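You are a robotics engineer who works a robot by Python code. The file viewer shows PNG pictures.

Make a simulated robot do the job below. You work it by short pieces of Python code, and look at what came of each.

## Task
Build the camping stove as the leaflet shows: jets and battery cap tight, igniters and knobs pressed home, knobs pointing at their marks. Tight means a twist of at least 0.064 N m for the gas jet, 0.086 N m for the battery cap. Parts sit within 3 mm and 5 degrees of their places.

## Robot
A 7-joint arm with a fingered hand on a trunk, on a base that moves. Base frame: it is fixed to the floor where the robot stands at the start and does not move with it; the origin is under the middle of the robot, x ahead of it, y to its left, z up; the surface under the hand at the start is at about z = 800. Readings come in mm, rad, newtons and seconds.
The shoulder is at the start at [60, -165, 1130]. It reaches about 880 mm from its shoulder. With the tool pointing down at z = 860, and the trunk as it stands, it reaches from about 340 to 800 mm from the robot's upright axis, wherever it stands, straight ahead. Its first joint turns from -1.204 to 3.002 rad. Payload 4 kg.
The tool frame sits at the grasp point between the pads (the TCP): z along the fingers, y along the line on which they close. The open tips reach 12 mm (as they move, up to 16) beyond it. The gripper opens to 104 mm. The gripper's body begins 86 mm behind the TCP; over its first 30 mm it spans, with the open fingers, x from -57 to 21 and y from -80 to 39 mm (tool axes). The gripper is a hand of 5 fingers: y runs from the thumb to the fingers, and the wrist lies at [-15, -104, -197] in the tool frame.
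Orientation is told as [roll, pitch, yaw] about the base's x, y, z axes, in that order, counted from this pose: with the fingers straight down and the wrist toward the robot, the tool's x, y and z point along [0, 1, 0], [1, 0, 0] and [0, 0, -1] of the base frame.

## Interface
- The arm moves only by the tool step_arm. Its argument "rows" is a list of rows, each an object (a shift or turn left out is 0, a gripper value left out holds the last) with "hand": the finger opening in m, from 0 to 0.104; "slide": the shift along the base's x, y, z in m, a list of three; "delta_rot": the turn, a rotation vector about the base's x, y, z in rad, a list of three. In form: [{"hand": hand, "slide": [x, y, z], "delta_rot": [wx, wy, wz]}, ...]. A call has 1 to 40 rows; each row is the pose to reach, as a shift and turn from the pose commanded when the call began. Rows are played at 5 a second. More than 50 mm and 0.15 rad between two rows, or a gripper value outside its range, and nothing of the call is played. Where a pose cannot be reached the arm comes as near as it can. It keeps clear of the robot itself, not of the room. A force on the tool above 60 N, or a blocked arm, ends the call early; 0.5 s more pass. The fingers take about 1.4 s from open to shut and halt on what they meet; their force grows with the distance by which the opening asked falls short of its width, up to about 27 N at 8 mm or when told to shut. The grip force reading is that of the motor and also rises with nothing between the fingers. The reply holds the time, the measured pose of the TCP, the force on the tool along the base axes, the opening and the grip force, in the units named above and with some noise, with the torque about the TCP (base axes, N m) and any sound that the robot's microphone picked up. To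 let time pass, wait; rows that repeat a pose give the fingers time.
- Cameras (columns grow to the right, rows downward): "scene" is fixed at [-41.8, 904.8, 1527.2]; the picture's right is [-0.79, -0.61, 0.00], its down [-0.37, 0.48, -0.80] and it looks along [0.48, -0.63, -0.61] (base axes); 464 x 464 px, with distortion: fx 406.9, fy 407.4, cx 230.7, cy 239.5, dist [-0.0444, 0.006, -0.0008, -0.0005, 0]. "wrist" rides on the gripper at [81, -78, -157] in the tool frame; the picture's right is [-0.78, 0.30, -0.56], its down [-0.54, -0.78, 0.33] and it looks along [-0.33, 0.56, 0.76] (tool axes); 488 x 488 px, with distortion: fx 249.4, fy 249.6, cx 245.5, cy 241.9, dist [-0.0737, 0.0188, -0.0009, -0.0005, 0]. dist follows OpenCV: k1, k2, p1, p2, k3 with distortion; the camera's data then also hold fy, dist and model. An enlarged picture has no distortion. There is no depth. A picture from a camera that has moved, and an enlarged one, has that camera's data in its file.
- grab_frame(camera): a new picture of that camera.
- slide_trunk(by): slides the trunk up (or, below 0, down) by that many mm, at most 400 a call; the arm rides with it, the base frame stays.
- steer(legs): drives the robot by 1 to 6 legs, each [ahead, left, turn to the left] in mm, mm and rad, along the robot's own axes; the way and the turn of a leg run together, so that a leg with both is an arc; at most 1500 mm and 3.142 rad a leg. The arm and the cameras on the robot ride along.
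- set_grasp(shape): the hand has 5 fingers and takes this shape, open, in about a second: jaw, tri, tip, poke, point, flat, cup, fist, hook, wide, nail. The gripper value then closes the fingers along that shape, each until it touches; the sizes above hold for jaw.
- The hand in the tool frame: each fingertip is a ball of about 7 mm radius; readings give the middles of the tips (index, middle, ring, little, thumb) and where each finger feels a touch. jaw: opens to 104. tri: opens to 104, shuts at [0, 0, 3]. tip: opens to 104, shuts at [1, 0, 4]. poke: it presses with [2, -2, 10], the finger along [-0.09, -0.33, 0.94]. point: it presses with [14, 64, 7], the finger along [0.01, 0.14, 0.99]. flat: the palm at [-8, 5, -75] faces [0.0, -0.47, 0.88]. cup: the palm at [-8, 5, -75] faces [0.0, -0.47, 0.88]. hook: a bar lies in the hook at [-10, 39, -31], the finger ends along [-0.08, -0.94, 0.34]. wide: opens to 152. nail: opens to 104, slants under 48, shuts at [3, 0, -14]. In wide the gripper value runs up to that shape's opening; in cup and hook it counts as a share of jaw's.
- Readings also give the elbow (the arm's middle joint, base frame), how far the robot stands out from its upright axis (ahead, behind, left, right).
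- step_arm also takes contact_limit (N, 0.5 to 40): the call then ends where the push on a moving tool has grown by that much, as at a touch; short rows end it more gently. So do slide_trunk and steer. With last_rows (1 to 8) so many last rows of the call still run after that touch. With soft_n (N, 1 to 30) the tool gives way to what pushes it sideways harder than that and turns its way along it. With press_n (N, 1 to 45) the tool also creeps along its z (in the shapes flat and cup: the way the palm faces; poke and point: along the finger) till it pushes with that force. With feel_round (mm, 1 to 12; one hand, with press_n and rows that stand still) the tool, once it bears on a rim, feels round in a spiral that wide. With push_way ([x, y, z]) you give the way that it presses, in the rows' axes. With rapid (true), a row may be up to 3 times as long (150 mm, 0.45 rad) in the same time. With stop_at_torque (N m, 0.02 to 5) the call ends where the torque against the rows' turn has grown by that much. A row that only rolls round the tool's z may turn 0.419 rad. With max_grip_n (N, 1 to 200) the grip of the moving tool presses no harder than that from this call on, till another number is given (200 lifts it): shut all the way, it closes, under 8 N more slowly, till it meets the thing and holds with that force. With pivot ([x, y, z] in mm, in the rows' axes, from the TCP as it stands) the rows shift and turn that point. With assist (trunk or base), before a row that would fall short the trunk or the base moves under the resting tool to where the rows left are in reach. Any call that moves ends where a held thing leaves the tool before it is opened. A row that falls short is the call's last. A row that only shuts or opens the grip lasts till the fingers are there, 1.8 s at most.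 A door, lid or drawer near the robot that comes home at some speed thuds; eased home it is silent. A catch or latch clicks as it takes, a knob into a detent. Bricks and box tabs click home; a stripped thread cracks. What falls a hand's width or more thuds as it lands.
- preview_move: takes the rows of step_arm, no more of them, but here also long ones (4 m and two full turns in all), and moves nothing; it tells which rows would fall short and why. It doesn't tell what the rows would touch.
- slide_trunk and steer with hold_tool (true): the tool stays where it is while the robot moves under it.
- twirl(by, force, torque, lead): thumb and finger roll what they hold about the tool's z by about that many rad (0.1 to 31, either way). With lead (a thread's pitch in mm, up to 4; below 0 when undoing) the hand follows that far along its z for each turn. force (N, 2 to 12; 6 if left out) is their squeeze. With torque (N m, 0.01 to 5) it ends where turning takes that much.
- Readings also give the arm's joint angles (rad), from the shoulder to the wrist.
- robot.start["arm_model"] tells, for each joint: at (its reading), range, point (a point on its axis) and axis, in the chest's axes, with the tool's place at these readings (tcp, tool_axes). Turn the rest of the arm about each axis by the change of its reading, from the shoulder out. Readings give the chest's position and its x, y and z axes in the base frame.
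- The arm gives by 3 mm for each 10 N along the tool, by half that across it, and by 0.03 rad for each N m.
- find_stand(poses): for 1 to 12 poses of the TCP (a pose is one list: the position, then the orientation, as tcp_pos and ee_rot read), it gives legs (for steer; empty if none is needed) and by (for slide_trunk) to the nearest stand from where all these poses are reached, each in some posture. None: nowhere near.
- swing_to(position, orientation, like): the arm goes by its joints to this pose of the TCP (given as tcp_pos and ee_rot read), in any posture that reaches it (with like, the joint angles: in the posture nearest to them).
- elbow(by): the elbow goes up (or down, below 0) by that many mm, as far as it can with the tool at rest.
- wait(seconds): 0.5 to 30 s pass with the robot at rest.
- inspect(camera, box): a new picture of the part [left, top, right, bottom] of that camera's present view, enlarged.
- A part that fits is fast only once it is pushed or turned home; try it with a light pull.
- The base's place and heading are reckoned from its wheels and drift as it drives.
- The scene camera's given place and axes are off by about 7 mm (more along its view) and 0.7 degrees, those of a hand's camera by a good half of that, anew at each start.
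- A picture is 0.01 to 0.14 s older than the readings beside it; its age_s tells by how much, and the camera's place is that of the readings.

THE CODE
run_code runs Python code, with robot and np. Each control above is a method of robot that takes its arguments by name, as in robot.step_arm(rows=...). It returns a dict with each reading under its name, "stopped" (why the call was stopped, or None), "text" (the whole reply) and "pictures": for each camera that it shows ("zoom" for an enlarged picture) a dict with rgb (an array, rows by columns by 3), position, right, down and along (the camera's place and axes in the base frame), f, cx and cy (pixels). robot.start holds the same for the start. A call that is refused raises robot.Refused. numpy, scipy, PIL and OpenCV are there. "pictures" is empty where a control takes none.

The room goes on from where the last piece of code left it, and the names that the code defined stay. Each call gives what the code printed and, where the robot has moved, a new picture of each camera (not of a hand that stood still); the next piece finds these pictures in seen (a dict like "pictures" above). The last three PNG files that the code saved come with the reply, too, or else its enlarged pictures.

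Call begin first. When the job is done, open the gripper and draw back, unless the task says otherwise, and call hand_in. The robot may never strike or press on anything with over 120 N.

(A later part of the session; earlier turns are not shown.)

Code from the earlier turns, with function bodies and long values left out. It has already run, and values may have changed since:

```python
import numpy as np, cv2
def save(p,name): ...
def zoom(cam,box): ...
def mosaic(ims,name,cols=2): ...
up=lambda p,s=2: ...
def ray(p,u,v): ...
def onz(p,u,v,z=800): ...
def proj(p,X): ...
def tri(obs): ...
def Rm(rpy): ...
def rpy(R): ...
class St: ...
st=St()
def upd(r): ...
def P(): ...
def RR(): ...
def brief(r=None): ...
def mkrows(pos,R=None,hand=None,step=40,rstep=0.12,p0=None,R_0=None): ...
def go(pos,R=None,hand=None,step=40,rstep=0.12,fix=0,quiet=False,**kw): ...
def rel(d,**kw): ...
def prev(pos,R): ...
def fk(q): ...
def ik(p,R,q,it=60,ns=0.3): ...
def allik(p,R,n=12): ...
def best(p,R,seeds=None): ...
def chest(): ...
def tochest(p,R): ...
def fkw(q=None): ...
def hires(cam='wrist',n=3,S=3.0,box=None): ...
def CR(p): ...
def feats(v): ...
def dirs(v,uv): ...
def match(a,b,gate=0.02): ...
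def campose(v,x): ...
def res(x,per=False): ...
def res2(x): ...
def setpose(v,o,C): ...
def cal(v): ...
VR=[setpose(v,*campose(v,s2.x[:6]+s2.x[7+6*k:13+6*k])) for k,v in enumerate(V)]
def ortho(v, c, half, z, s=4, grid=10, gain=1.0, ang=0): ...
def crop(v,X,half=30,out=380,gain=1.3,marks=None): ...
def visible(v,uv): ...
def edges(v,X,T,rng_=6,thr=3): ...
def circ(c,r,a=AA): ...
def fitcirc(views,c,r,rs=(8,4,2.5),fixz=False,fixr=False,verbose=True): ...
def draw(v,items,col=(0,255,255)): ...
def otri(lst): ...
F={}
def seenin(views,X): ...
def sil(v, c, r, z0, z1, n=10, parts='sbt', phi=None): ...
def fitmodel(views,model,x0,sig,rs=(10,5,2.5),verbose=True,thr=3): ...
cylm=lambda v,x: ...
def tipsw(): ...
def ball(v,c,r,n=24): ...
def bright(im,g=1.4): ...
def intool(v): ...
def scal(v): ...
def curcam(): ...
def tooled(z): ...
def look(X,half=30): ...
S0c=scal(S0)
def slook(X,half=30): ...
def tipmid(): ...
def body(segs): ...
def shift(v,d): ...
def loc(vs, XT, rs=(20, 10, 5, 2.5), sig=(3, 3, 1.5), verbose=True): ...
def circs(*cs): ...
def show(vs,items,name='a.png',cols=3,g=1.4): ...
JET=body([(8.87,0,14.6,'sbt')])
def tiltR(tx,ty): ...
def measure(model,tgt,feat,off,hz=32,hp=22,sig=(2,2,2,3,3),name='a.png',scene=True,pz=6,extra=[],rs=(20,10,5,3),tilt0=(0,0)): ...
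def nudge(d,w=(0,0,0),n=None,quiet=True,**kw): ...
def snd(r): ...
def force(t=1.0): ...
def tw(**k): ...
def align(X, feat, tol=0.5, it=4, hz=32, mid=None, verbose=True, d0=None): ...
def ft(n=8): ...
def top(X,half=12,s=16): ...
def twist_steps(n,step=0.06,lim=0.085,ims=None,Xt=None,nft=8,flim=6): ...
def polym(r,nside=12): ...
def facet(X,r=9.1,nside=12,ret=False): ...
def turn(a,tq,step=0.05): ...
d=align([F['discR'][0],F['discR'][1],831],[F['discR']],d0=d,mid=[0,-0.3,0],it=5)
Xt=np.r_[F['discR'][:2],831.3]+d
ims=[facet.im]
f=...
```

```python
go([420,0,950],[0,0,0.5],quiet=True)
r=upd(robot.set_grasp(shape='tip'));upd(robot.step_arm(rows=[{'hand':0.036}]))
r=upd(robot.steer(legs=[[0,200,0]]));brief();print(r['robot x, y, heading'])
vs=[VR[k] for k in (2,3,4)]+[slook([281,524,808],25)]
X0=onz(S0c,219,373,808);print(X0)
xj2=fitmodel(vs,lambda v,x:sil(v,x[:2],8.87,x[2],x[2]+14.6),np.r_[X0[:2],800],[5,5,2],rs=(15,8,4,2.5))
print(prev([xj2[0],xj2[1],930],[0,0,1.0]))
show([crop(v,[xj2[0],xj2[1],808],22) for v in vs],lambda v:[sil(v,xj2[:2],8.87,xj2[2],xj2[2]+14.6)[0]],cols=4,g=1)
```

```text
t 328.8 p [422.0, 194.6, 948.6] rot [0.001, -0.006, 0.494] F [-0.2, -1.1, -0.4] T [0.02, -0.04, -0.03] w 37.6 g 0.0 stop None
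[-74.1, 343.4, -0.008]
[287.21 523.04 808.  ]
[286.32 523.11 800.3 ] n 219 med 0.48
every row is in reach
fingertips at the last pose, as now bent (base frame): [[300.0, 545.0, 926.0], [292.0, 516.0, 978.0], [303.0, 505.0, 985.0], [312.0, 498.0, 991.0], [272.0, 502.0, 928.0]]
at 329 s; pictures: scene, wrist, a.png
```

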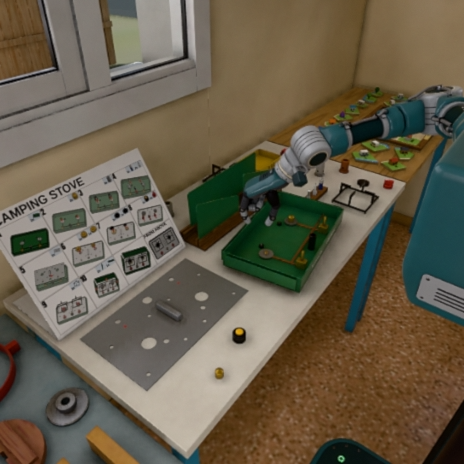

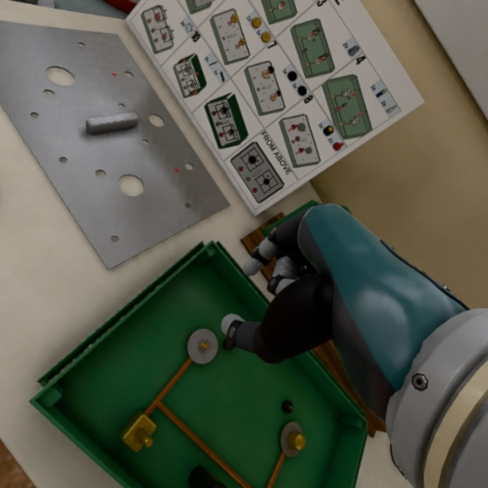

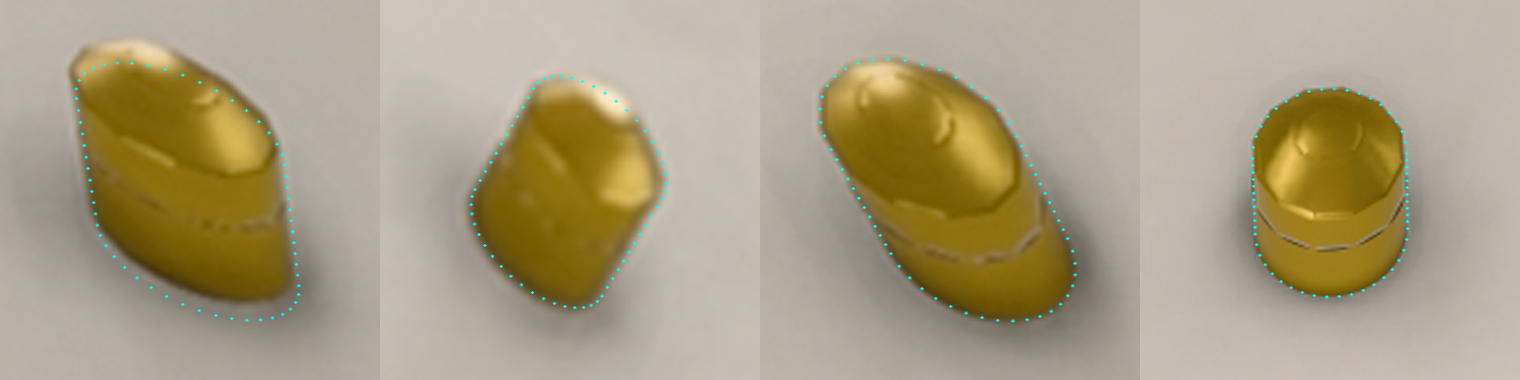

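```python
V2=[]
def survey(pos,o):
    t=prev(pos,o).split('\n')[0]
    if 'every row' not in t: print('skip',pos,o,t);return
    go(pos,o,quiet=True);upd(robot.wait(seconds=0.5));h=cal(hires());V2.append(h);return h
survey([470,330,980],[0,0,0.6]);survey([470,430,960],[0,0,1.0]);survey([400,480,950],[0,0,0.3])
def find(model,X,half,pz,sig=(8,8,0.8),rs=(40,20,10,5,3),verbose=False):
    upd(robot.wait(seconds=0.5))
    v=look(np.array(X)+[0,0,pz],half);x=fitmodel([v],model,X,sig,rs=rs,verbose=verbose)
    ok,e,n=edges(v,*model(v,x),3);q=np.mean(ok&(np.abs(((proj(v,model(v,x)[0])-e)*n).sum(1))<1.5))
    find.im=draw(dict(v,rgb=bright(v['rgb'])),[model(v,x)[0]]);find.q=q
    return x
def over(model,X,z,half,pz,mid=(0.4,-0.6,0),tol=0.6,it=4,z0=799.5,**k):
    # put the pinch's middle over the part, at height z above the part's foot
    X=np.array(X,float)
    for i in range(it):
        X=find(model,np.r_[X[:2],z0],half,pz,**k);e=X+[0,0,z]-(P()+RR()@np.array(mid))
        print('  part',X,'q %.2f'%find.q,'e',e)
        if np.linalg.norm(e[:2])<tol and abs(e[2])<1.5*tol: break
        if i<it-1: nudge(e)
    return X
go([xj2[0],xj2[1],930],[0,0,1.0],quiet=True);go([xj2[0],xj2[1],850],[0,0,1.0],fix=1)
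X=find(JET,np.r_[xj2[:2],799.5],30,8,rs=(70,40,20,10,5,3));print(X,find.q)
save({'rgb':find.im},'a.png')
```

```text
t 339.2 p [286.3, 523.7, 851.9] rot [0.001, 0.002, 1.0] F [-0.2, -0.4, -0.6] T [-0.04, -0.02, -0.03] w 37.6 g 0.0 stop None
[286.11 520.4  800.78] 0.9
at 340 s; pictures: scene, wrist, a.png
```

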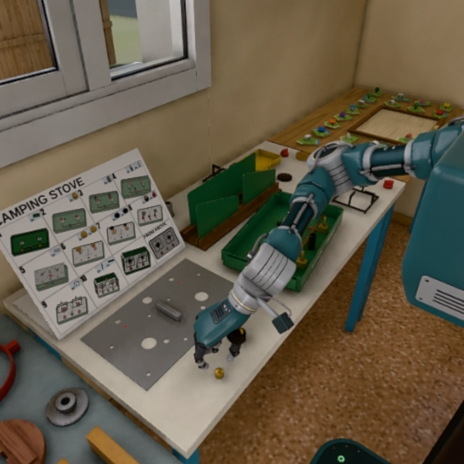

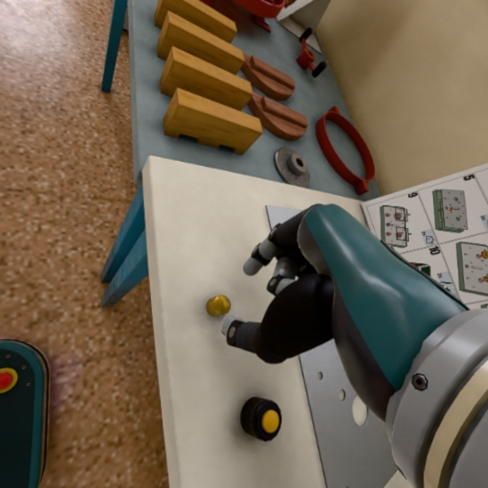

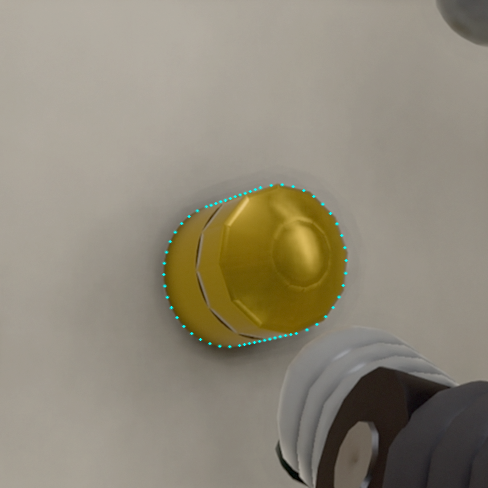

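```python
X=over(JET,X,28,22,8,tol=1.2,z0=800.3);X=over(JET,X,14.5,22,8,z0=800.3)
upd(robot.step_arm(rows=[{'hand':0.026}]));r=upd(robot.step_arm(rows=[{'hand':0.0}]*2,max_grip_n=8));print(r.get('touch'),r['gripper_force'],r['width'])
im0=bright(look(P(),35)['rgb'])
nudge([0,0,24]);rel([0,0,80],quiet=True)
go([F['discL'][0],F['discL'][1],915],[0,0,0.3],quiet=True)
go([F['discL'][0],F['discL'][1],852],[0,0,0.3],fix=1)
zd=look(F['discL'][:3],40);d=loc([zd],circs(F['discL']),rs=(60,30,15,8,4,2.5),sig=(8,8,1.5))
mosaic([im0,draw(shift(zd,-d),[F['discL']])],'b.png')
```

```text
part [286.13 520.46 800.9 ] q 0.88 e [  0.19  -3.15 -22.91]
  part [285.43 520.24 800.36] q 0.92 e [ 0.99 -1.68 -0.34]
  part [285.8  520.23 800.29] q 0.90 e [-0.24  1.42 -0.51]
  part [286.25 520.45 800.4 ] q 0.92 e [-0.09 -0.76 -0.4 ]
  part [286.14 520.45 800.41] q 0.93 e [ -0.2   -0.66 -13.79]
  part [286.33 520.61 800.74] q 0.90 e [-0.21  1.1  -0.36]
  part [286.66 519.42 800.09] q 0.87 e [-0.78 -0.39  0.99]
  part [286.41 520.08 800.16] q 0.87 e [ 0.87 -0.53 -0.24]
[[-0.3, 9.2, 3.4], None, None, None, [-0.9, -9.7, 2.5]] 7.8 14.2
t 357.2 p [419.1, 153.5, 850.0] rot [-0.003, 0.0, 0.291] F [-0.6, -0.3, -1.0] T [0.03, 0.01, 0.02] w 12.5 g 7.9 stop None
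    ['touch: [[0.4, 8.8, 3.8], -, -, -, [-0.3, -9.0, 2.9]]']
[ 2.36 -4.87 -2.  ] n 36 med 0.24
at 357 s; pictures: scene, wrist, b.png
```

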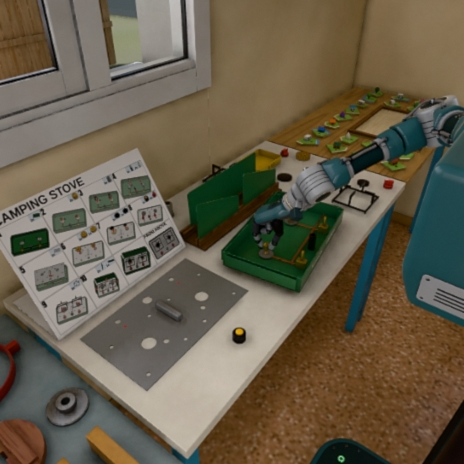

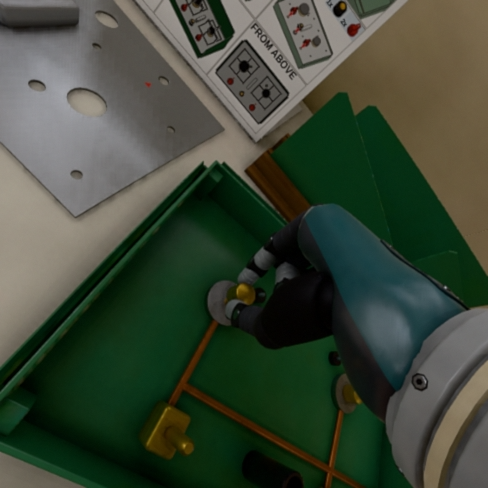

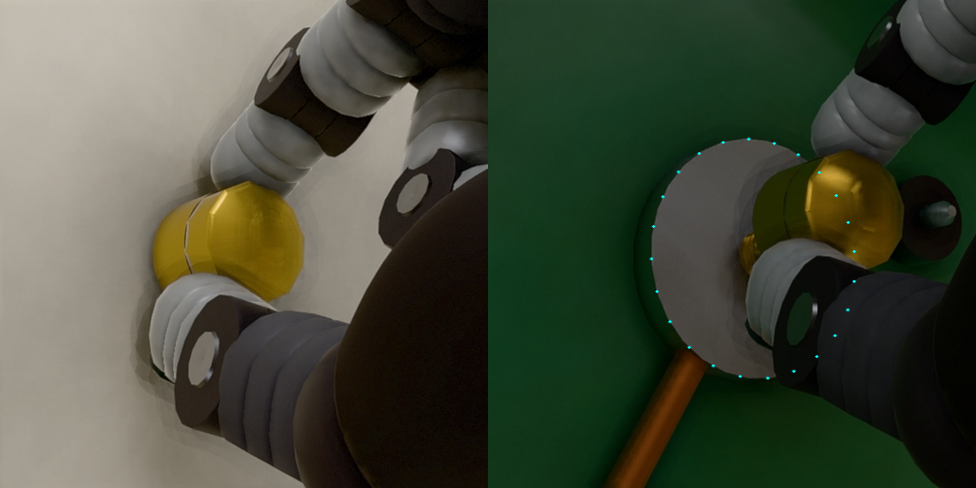

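```python
st.d=d.copy()
def measure(model,tgt,feat,off,hz=32,hp=22,sig=(2,2,2,3,3),name='a.png',scene=True,pz=6,extra=[],rs=(20,10,5,3),tilt0=(0,0),verbose=False,sfeat=None,XT=None):
    upd(robot.wait(seconds=0.5))
    XT=circs(*feat) if XT is None else XT;bot=P()+RR()@np.array(off)
    zd=look(XT[0].mean(0)+st.d,hz);zp=look(bot+[0,0,pz],hp)
    d=st.d+loc([shift(zd,-st.d)],XT,verbose=verbose);st.d=d;zd,zp=shift(zd,-d),shift(zp,-d);vs=[zp]
    if scene:
        sp=slook(bot-d+[0,0,pz-4],max(hz+4,hp+8))
        if sfeat is None: ds=loc([sp],XT,sig=(1,1,.01),verbose=verbose)
        else: ds=np.array(sfeat)
        sp=shift(sp,-ds);vs.append(sp)
    xp=fitmodel(vs,model,np.r_[bot-d,tilt0],sig,rs=rs,verbose=verbose)
    o=RR().T@(xp[:3]-P()+d)
    print('  part - target',xp[:3]-np.array(tgt[:3]),'tilt',xp[3:],'in tool',o,'d',d,'F',st.r['mean force'])
    show([zd]+vs,lambda v:[XT[0]]+extra+[model(v,xp)[0]],name)
    return xp,o,d
def servo(model,tgt,h,feat,off,tol=0.5,it=5,ztol=1.2,**k):
    for i in range(it):
        xp,off,d=measure(model,tgt,feat,off,**k);e=np.array(tgt[:3])+[0,0,h]-xp[:3]
        if np.linalg.norm(e[:2])<tol and abs(e[2])<ztol: break
        if i<it-1: nudge(e*[0.85,0.85,1] if np.linalg.norm(e[:2])<2 else e)
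    return xp,off
xp,o=servo(JET,F['discL'],16,[F['discL']],[0,-0.1,15],tol=1)
xp,o=servo(JET,F['discL'],9,[F['discL']],o,tol=0.6)
```

```text
part - target [-1.02  3.93 20.68] tilt [-0.5  -1.39] in tool [-1.08  1.29 15.31] d [ 2.33 -4.82 -1.69] F [0.06, -0.09, -0.24]
  part - target [ 0.08 -0.2  15.45] tilt [-1.01 -0.23] in tool [-1.29  1.47 15.61] d [ 1.36 -4.53 -2.36] F [-0.1, -0.42, 0.21]
  part - target [ 0.05 -0.22 15.46] tilt [-1.26 -0.09] in tool [-1.29  1.45 15.6 ] d [ 1.38 -4.52 -2.36] F [0.02, 0.28, -0.28]
  part - target [0.09 0.29 8.56] tilt [-1.68  0.15] in tool [-1.46  1.55 15.69] d [ 1.77 -5.16 -0.94] F [-0.16, 0.14, -0.18]
at 360 s; pictures: scene, wrist, a.png
```

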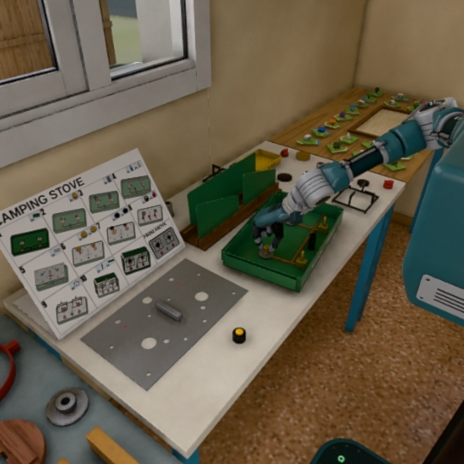

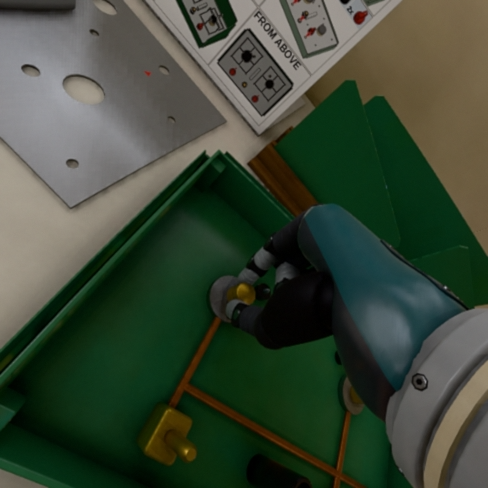

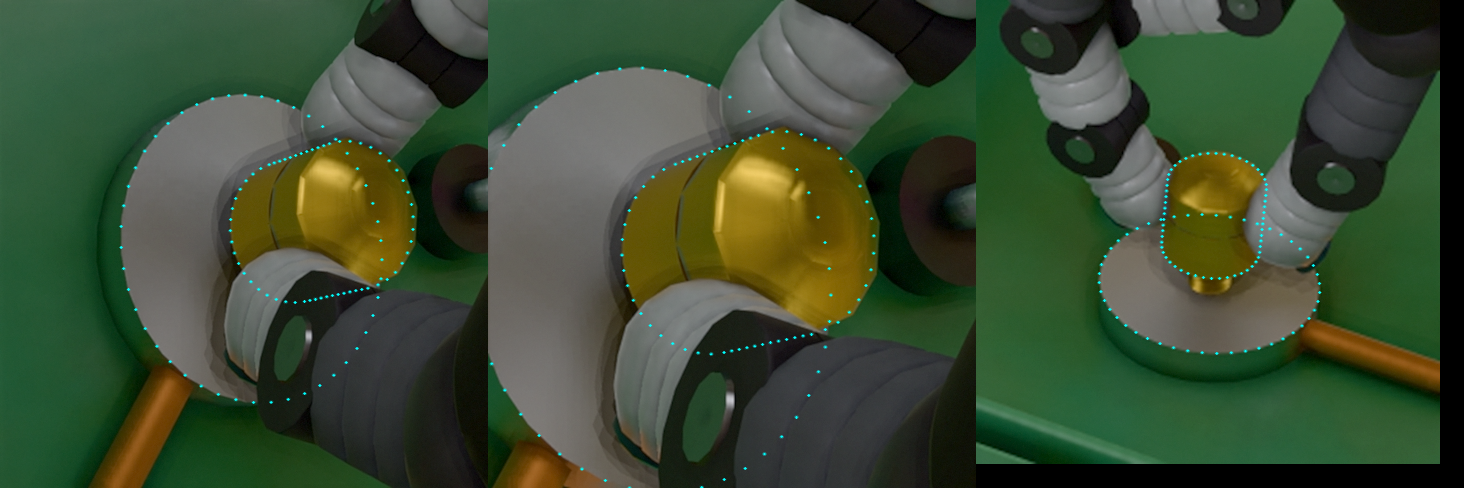

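```python
r=nudge([0,-0.2,-7],n=7,contact_limit=3,quiet=False)
xp,o,d=measure(JET,F['discL'],[F['discL']],o);print(st.r.get('touch'))
```

```text
t 362.5 p [419.5, 150.0, 834.8] rot [-0.003, 0.0, 0.291] F [0.1, 1.2, -0.5] T [0.0, -0.05, 0.02] w 11.9 g 8.0 stop stopped in row 7: the force on the tool changed by as much as was asked; the commanded pose now lies on the row's line, as far along as the tool got
  part - target [-0.14  0.31  4.04] tilt [-0.31 -1.18] in tool [-0.67  1.64 15.35] d [ 1.68 -4.09 -0.69] F [0.43, 1.46, 0.34]
[[-0.2, 9.0, 3.8], None, None, None, [-0.4, -8.0, 2.9]]
at 363 s; pictures: scene, wrist, a.png
```

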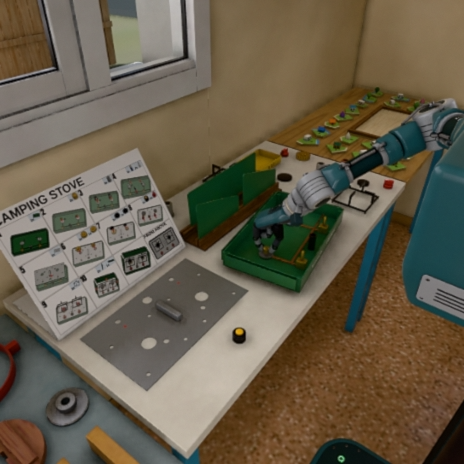

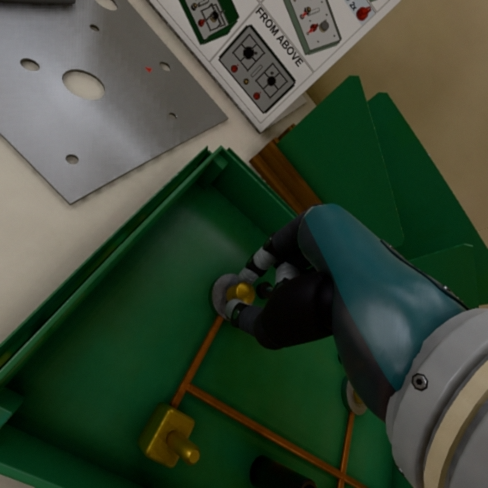

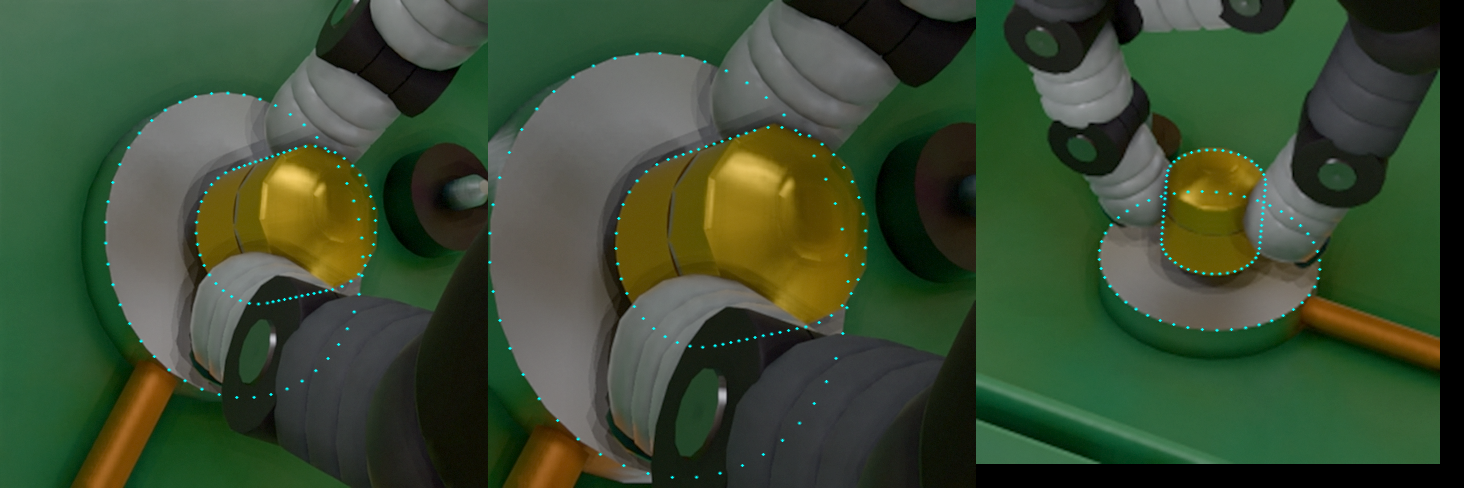

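```python
def jh(disc,model=JET,h0=2,sig=(.05,.05,3,.01,.01),**k):
    xp,o,d=measure(model,disc,[disc],RR().T@(disc[:3]+[0,0,h0]+st.d-P()),scene=False,sig=sig,rs=(30,15,8,4,3),**k);return xp[2]-disc[2],o
h=4
for i in range(4):
    r=tw(by=3.5,force=6,torque=0.04,lead=1.8);h,o=jh(F['discL'],h0=max(h-1,0))
    if r['stopped'] or h<0.25: break
    e=RR()@(o-[0.3,-0.3,14.5])
    if np.linalg.norm(e)>1.2: nudge(e)
```

```text
373.8 [419.8, 147.6, 833.7] [-0.2, -0.6, 0.1] [0.03, 0.03, 0.0] 21.3 | None | fingers rolled: 3.526 ; strokes: 5
  part - target [-0.74  1.34  4.64] tilt [-0. -0.] in tool [ 1.07  1.86 13.83] d [ 2.17 -5.71 -0.77] F [0.32, -0.2, -0.21]
389.8 [421.3, 152.3, 833.6] [0.3, 0.3, -0.3] [0.02, 0.0, -0.03] 16.6 | None | fingers rolled: 3.491 ; strokes: 6
  part - target [-0.57 -2.57  1.34] tilt [-0. -0.] in tool [-4.5  -0.76 16.96] d [ 2.6  -3.59 -0.69] F [-0.31, -0.33, 0.24]
404.4 [421.3, 146.0, 830.3] [-0.1, -0.5, 0.0] [0.0, 0.02, 0.01] 18.5 | None | fingers rolled: 3.526 ; strokes: 5
  part - target [0.47 2.17 2.29] tilt [-0. -0.] in tool [ 3.42  2.07 13.59] d [ 2.29 -5.62 -1.49] F [-0.25, -0.01, -0.09]
418.7 [423.1, 150.5, 829.9] [0.3, 0.1, 0.2] [-0.01, 0.04, 0.0] 16.6 | the twist at the wrist rose to the torque asked for | fingers rolled: 3.246 ; strokes: 5 ; stopped: the twist at the wrist rose to the torque asked for
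  part - target [ 0.87 -0.65 -0.91] tilt [0. 0.] in tool [-2.12 -1.73 16.45] d [ 1.25 -5.01 -1.83] F [-0.26, -0.51, 0.15]
at 419 s; pictures: scene, wrist, a.png
```

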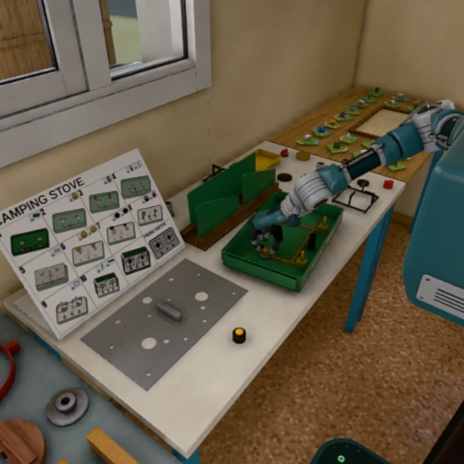

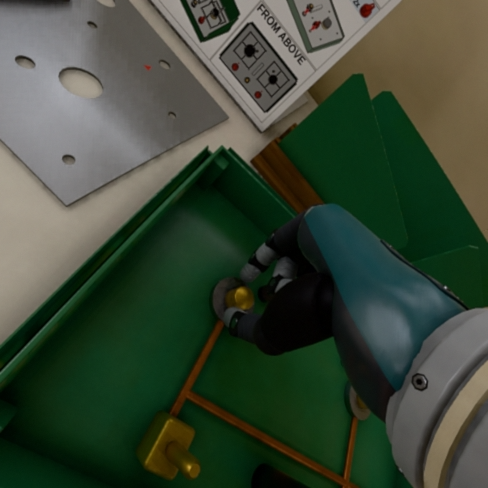

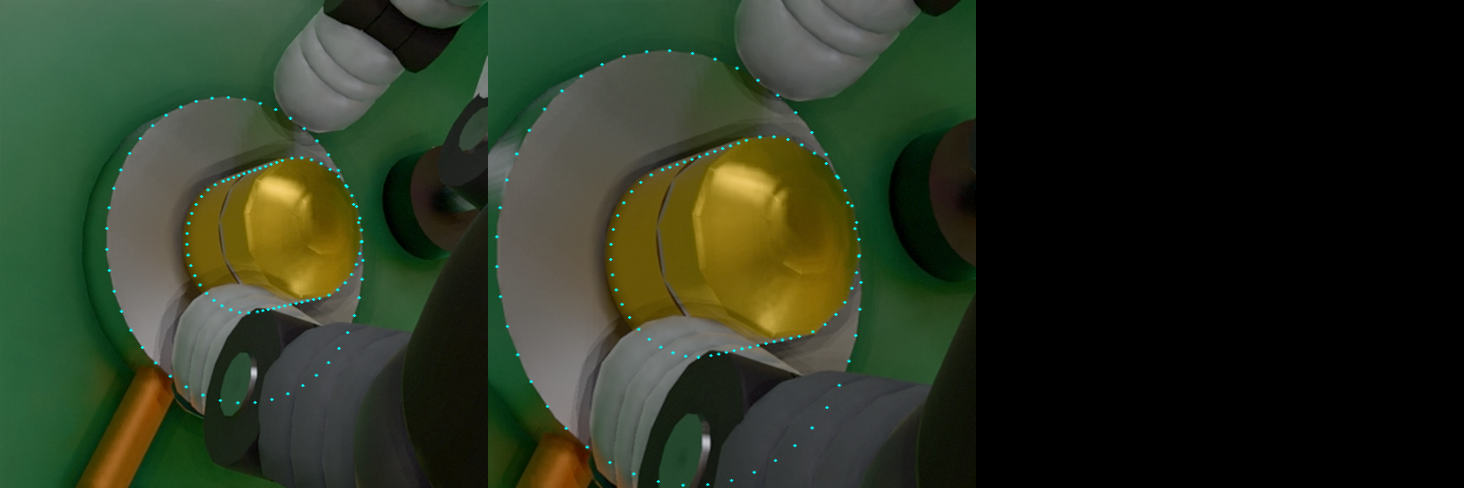

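```python
upd(robot.step_arm(rows=[{'hand':0.03}]));nudge([0,0,24]);rel([0,0,45],quiet=True)
r=upd(robot.set_grasp(shape='tri'));upd(robot.step_arm(rows=[{'hand':0.031}]*2))
D=F['discL']
go(np.r_[D[:2],862]+st.d,[0,0,0.7],fix=1)
d=align([D[0],D[1],845],[D],tol=1,mid=[0,-0.3,0],d0=st.d,verbose=False)
d=align([D[0],D[1],D[2]+14.3],[D],d0=d,mid=[0,-0.3,0],it=6);st.d=d
xp,o,d=measure(JET,D,[D],RR().T@(D[:3]+st.d-P()),name='b.png')
Xt=np.r_[D[:2],D[2]+14.6]+d
print('facet',facet(Xt));ims=[facet.im]
upd(robot.step_arm(rows=[{'hand':0.02}]));r=upd(robot.step_arm(rows=[{'hand':0.0}]*2,max_grip_n=15));f=force(1.5);print(f,st.r.get('touch'),st.r['gripper_force'])
print(ft(4));print('facet',facet(Xt));ims.append(facet.im)
for i in range(3):
    turn(0.2,0.1)
    print('facet',facet(Xt));ims.append(facet.im)
    f,t=ft(4);print(f,t)
    if t[2]>0.085 or np.linalg.norm(f)>7: break
mosaic(ims,'a.png',3)
```

```text
t 427.1 p [420.6, 149.3, 862.7] rot [-0.003, 0.002, 0.699] F [0.0, -0.1, 0.0] T [0.02, -0.03, 0.0] w 30.4 g 0.1 stop None
  align e [  0.43   0.03 -15.73] d [ 1.85 -4.14 -2.33]
  align e [0.76 0.51 0.32] d [ 1.18 -3.87 -1.48]
  align e [-0.68  0.35  0.03] d [ 2.64 -2.83 -1.67]
  align e [-0.52  0.38 -0.18] d [ 2.8  -2.7  -1.88]
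  align e [0.33 0.09 0.44] d [ 2.15 -5.29 -1.56]
  part - target [-0.48 -0.01  0.46] tilt [ 2.77 -0.27] in tool [ 0.11 -0.3  13.72] d [ 2.32 -3.95 -1.98] F [0.21, -0.03, -0.53]
facet (np.float64(2.7), np.float64(46.2), np.float64(9.09))
[-0.33  0.36  0.2 ] [[5.9, 5.7, 2.9], [-6.5, 6.0, 2.8], None, None, [-0.2, -10.3, 3.5]] 15.1
(array([-1.31,  0.05,  0.07]), array([-0.01,  0.01,  0.03]))
facet (np.float64(2.9), np.float64(42.2), np.float64(9.09))
turned 0.197 None [-2.0, -1.8, 0.7] [-0.04, -0.05, 0.06] [[5.7, 5.4, 2.6], [-7.2, 6.5, 4.4], None, None, [-2.7, -10.5, 0.9]] 14.7
   after [0.03, 0.06, 0.09, 0.08, 0.08, 0.11] [-2.58, -2.23, 0.22]
facet (np.float64(2.1), np.float64(43.3), np.float64(9.16))
[-1.69 -2.32 -0.13] [-0.01 -0.01  0.11]
at 446 s; pictures: scene, wrist, b.png, a.png
```

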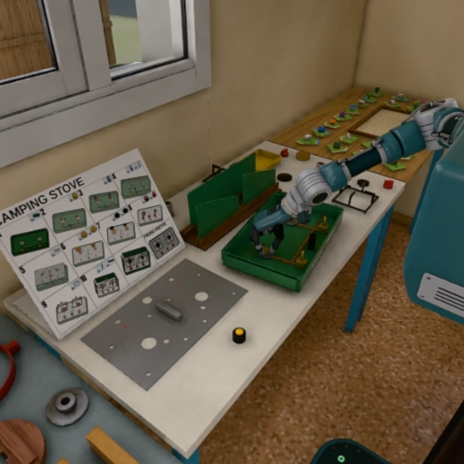

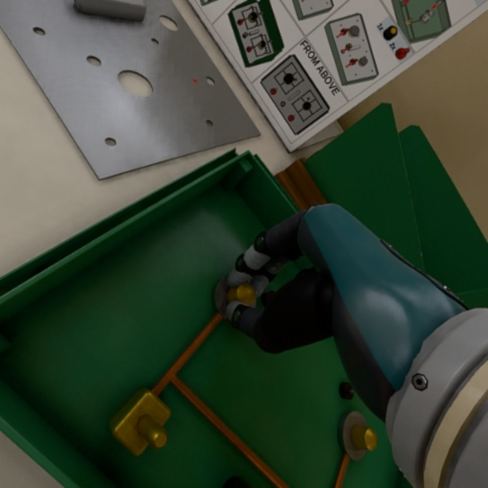

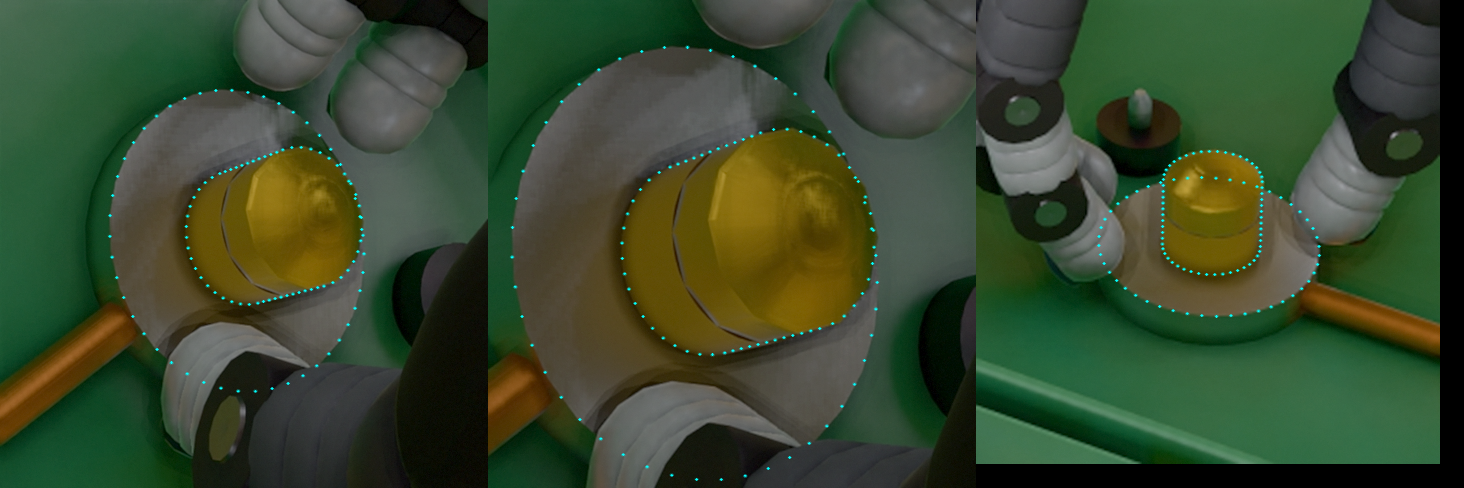

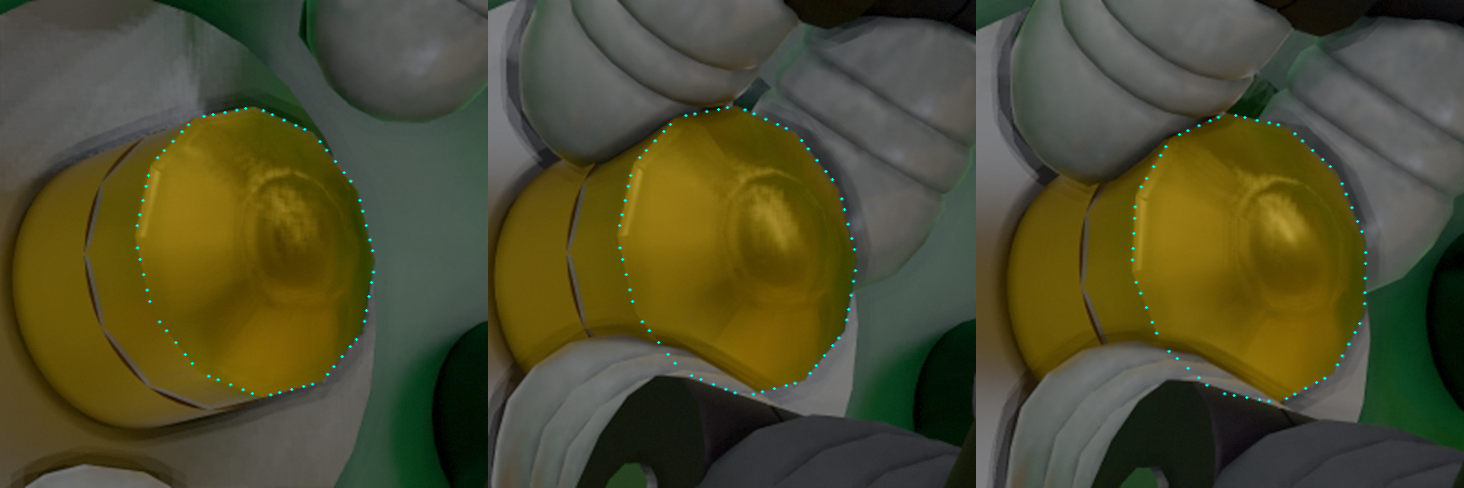

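```python
for i in range(2):
    f,t=ft(6);print(f,t*1000,facet(Xt))
upd(robot.step_arm(rows=[{'hand':0.03}]*2));print(facet(Xt))
nudge([0,0,30],n=4);rel([0,0,90])
vs=[]
for n in ('discL','discR'):
    D=F[n];sv=slook(D[:3]+[0,0,5],26);ds=loc([sv],circs(D),sig=(1,1,.01));sv=shift(sv,-ds);vs.append(sv)
    print(n,fitmodel([sv],body([(8.87,0,14.6,'sb')]),D[:3],[.02,.02,2],rs=(10,5,3))-D[:3])
mosaic([bright(v['rgb']) for v in vs],'a.png')
```

```text
[-1.48 -2.34  0.08] [-1.67 13.33 85.  ] (np.float64(1.6), np.float64(38.1), np.float64(9.17))
[-1.73 -2.61  0.21] [ 8.33  8.33 70.  ] (np.float64(1.2), np.float64(35.7), np.float64(9.16))
(np.float64(1.4), np.float64(39.6), np.float64(9.1))
t 456.4 p [419.3, 149.2, 948.3] rot [0.005, 0.002, 0.5] F [-0.3, -0.5, 0.7] T [0.0, 0.05, -0.02] w 31.7 g 0.1 stop None
[ 0.7  -0.29 -0.  ] n 43 med 0.26
[419.75 153.48 815.92] n 38 med 0.53
discL [-0.   -0.   -0.08]
[ 0.41  0.37 -0.  ] n 42 med 0.24
[446.92 -23.77 816.71] n 39 med 0.26
discR [ 0.01  0.   -0.03]
at 456 s; pictures: scene, wrist, a.png
```

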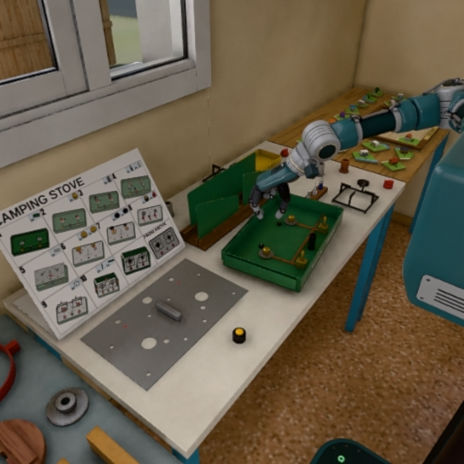

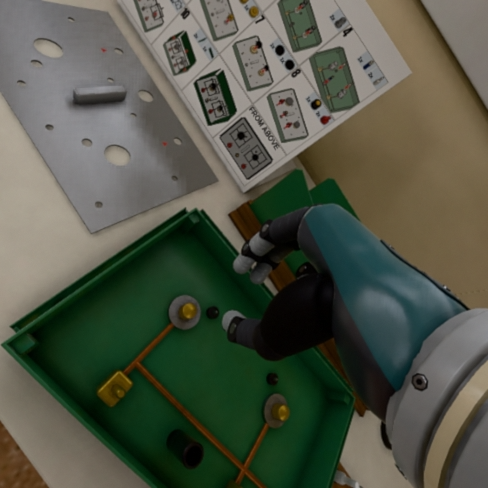

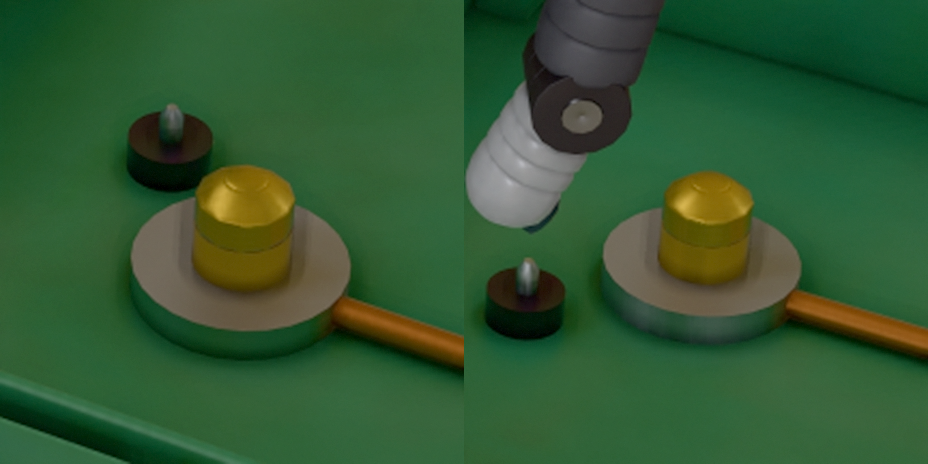

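```python
D=F['discL']
go(np.r_[D[:2],862]+st.d,[0,0,0.7],fix=1,quiet=True)
d=align([D[0],D[1],845],[D],tol=1,mid=[0,-0.3,0],d0=st.d,verbose=False)
d=align([D[0],D[1],D[2]+14.3],[D],d0=d,mid=[0,-0.3,0],it=7);st.d=d
Xt=np.r_[D[:2],D[2]+14.6]+d
print('facet',facet(Xt))
upd(robot.step_arm(rows=[{'hand':0.02}]));r=upd(robot.step_arm(rows=[{'hand':0.0}]*2,max_grip_n=15));f=force(1.5);print(f,st.r.get('touch'),st.r['gripper_force'])
print(ft(4));print('facet',facet(Xt))
for i in range(4):
    turn(0.2 if i==0 else 0.1,0.12)
    f,t=ft(6);print(f,t*1000,facet(Xt))
    if t[2]>0.1 or np.linalg.norm(f)>7: break
save({'rgb':facet.im},'a.png')
```

```text
align e [ -0.02   0.31 -15.23] d [ 2.91 -4.46 -2.53]
  align e [-0.01 -0.55 -0.38] d [ 1.41 -4.72 -0.98]
  align e [-0.31  1.33  1.14] d [ 1.31 -3.94 -0.96]
  align e [ 0.78 -0.49  0.09] d [ 1.1  -4.66 -2.11]
  align e [-1.27  0.12 -0.3 ] d [ 1.65 -5.05 -1.1 ]
  align e [-0.21 -0.17 -0.05] d [ 0.91 -4.04 -1.45]
facet (np.float64(1.2), np.float64(49.4), np.float64(9.08))
[-3.25 -2.64  0.21] [[5.0, 6.8, 3.1], [-6.2, 5.9, 2.2], None, None, [-0.8, -8.9, 2.9]] 14.8
(array([-3.32, -2.57, -0.05]), array([-0.01, -0.01,  0.01]))
facet (np.float64(1.4), np.float64(42.7), np.float64(9.14))
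turned 0.196 None [-4.0, -1.3, 0.0] [0.0, -0.01, 0.06] [[5.5, 6.6, 2.5], [-5.6, 5.6, 2.9], None, None, [-0.4, -9.1, 2.1]] 15.3
   after [0.06, 0.07, 0.09, 0.1, 0.07, 0.06] [-2.01, -3.22, 0.16]
[-2.42 -2.66  0.07] [-10.   -18.33  55.  ] (np.float64(29.7), np.float64(42.5), np.float64(9.01))
turned 0.098 None [-3.8, -0.1, 0.6] [-0.03, 0.01, 0.0] [[4.7, 6.1, 2.9], [-5.7, 6.6, 2.8], None, None, [0.3, -9.3, 3.5]] 14.7
   after [0.01, -0.02, 0.05, 0.01, 0.01, -0.01] [-4.72, -0.51, 0.89]
[-4.44 -0.25  0.71] [ 1.67 26.67 18.33] (np.float64(29.3), np.float64(36.3), np.float64(9.04))
turned 0.09 None [-4.4, 0.8, 0.7] [0.02, -0.01, 0.01] [[4.8, 5.8, 3.3], [-6.6, 7.0, 3.9], None, None, [-1.2, -9.3, 3.1]] 14.9
   after [0.04, 0.05, 0.05, 0.09, 0.02, 0.04] [-4.78, 0.68, 0.08]
[-4.83  0.23  0.17] [11.67 15.   56.67] (np.float64(29.9), np.float64(34.5), np.float64(9.02))
turned 0.094 None [-5.3, -0.1, -0.7] [-0.02, 0.02, 0.09] [[4.3, 6.8, 3.4], [-7.0, 6.8, 4.7], None, None, [-0.1, -8.8, 3.0]] 15.6
   after [0.07, 0.11, 0.11, 0.1, 0.08, 0.08] [-4.99, -0.11, -0.07]
[-4.49 -0.54  0.1 ] [ -6.67 -20.   110.  ] (np.float64(25.8), np.float64(35.5), np.float64(9.01))
at 499 s; pictures: scene, wrist, a.png
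```

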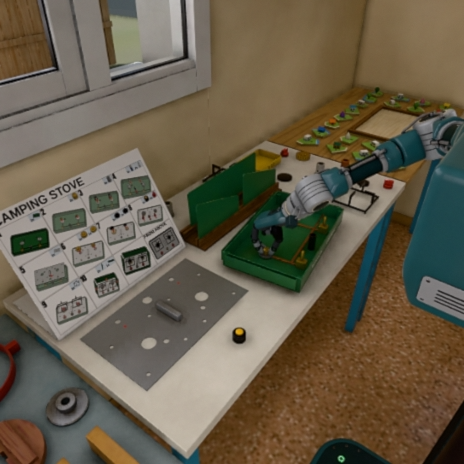

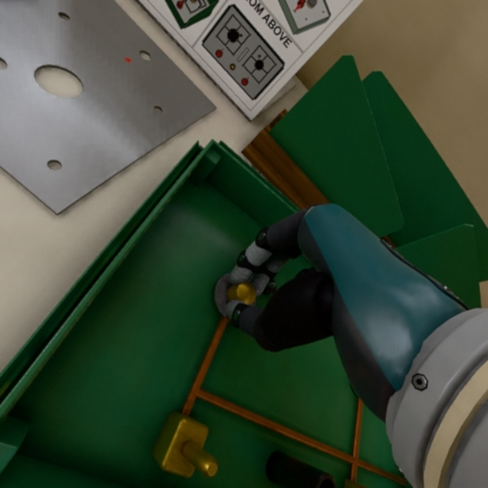

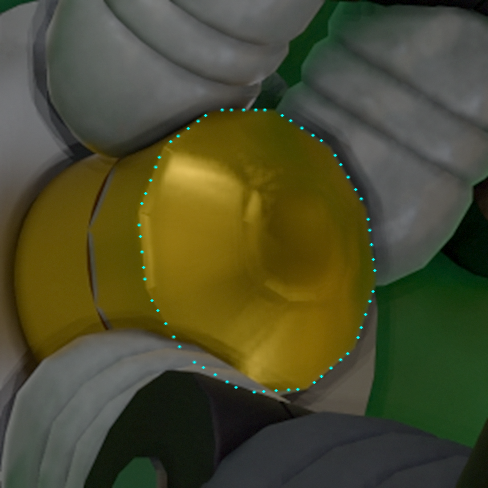

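```python
f,t=ft(6);print(f,t*1000,facet(Xt))
upd(robot.step_arm(rows=[{'hand':0.03}]*2));print(facet(Xt))
nudge([0,0,30],n=4);rel([0,0,130],quiet=True)
go([450,100,1050],[0,0,0.3],quiet=True)
r=upd(robot.steer(legs=[[80,-230,0]]));brief();print(r['robot x, y, heading'])
V3=[]
for pos,o in [([600,60,1080],[0,0,0.3]),([670,0,1050],[0,0.0,0.6]),([680,-120,1050],[0,0,0.0]),([600,-300,1000],[0,0,0.0]),([450,-380,980],[0,0,0.0])]:
    h=survey(pos,o)
    if h is not None: V3.append(h)
mosaic([bright(cv2.resize(v['rgb'],(517,517),interpolation=cv2.INTER_AREA)) for v in V3],'a.png',3)
```

```text
[-3.91 -1.03 -0.14] [-5.   -3.33 81.67] (np.float64(25.6), np.float64(34.9), np.float64(9.08))
(np.float64(25.4), np.float64(46.2), np.float64(9.16))
t 510.4 p [526.5, -130.1, 1048.8] rot [-0.001, 0.004, 0.301] F [-0.3, 0.3, 0.1] T [0.01, -0.01, 0.0] w 28.1 g 0.0 stop None
[-4.5, 116.1, -0.005]
at 521 s; pictures: scene, wrist, a.png
```

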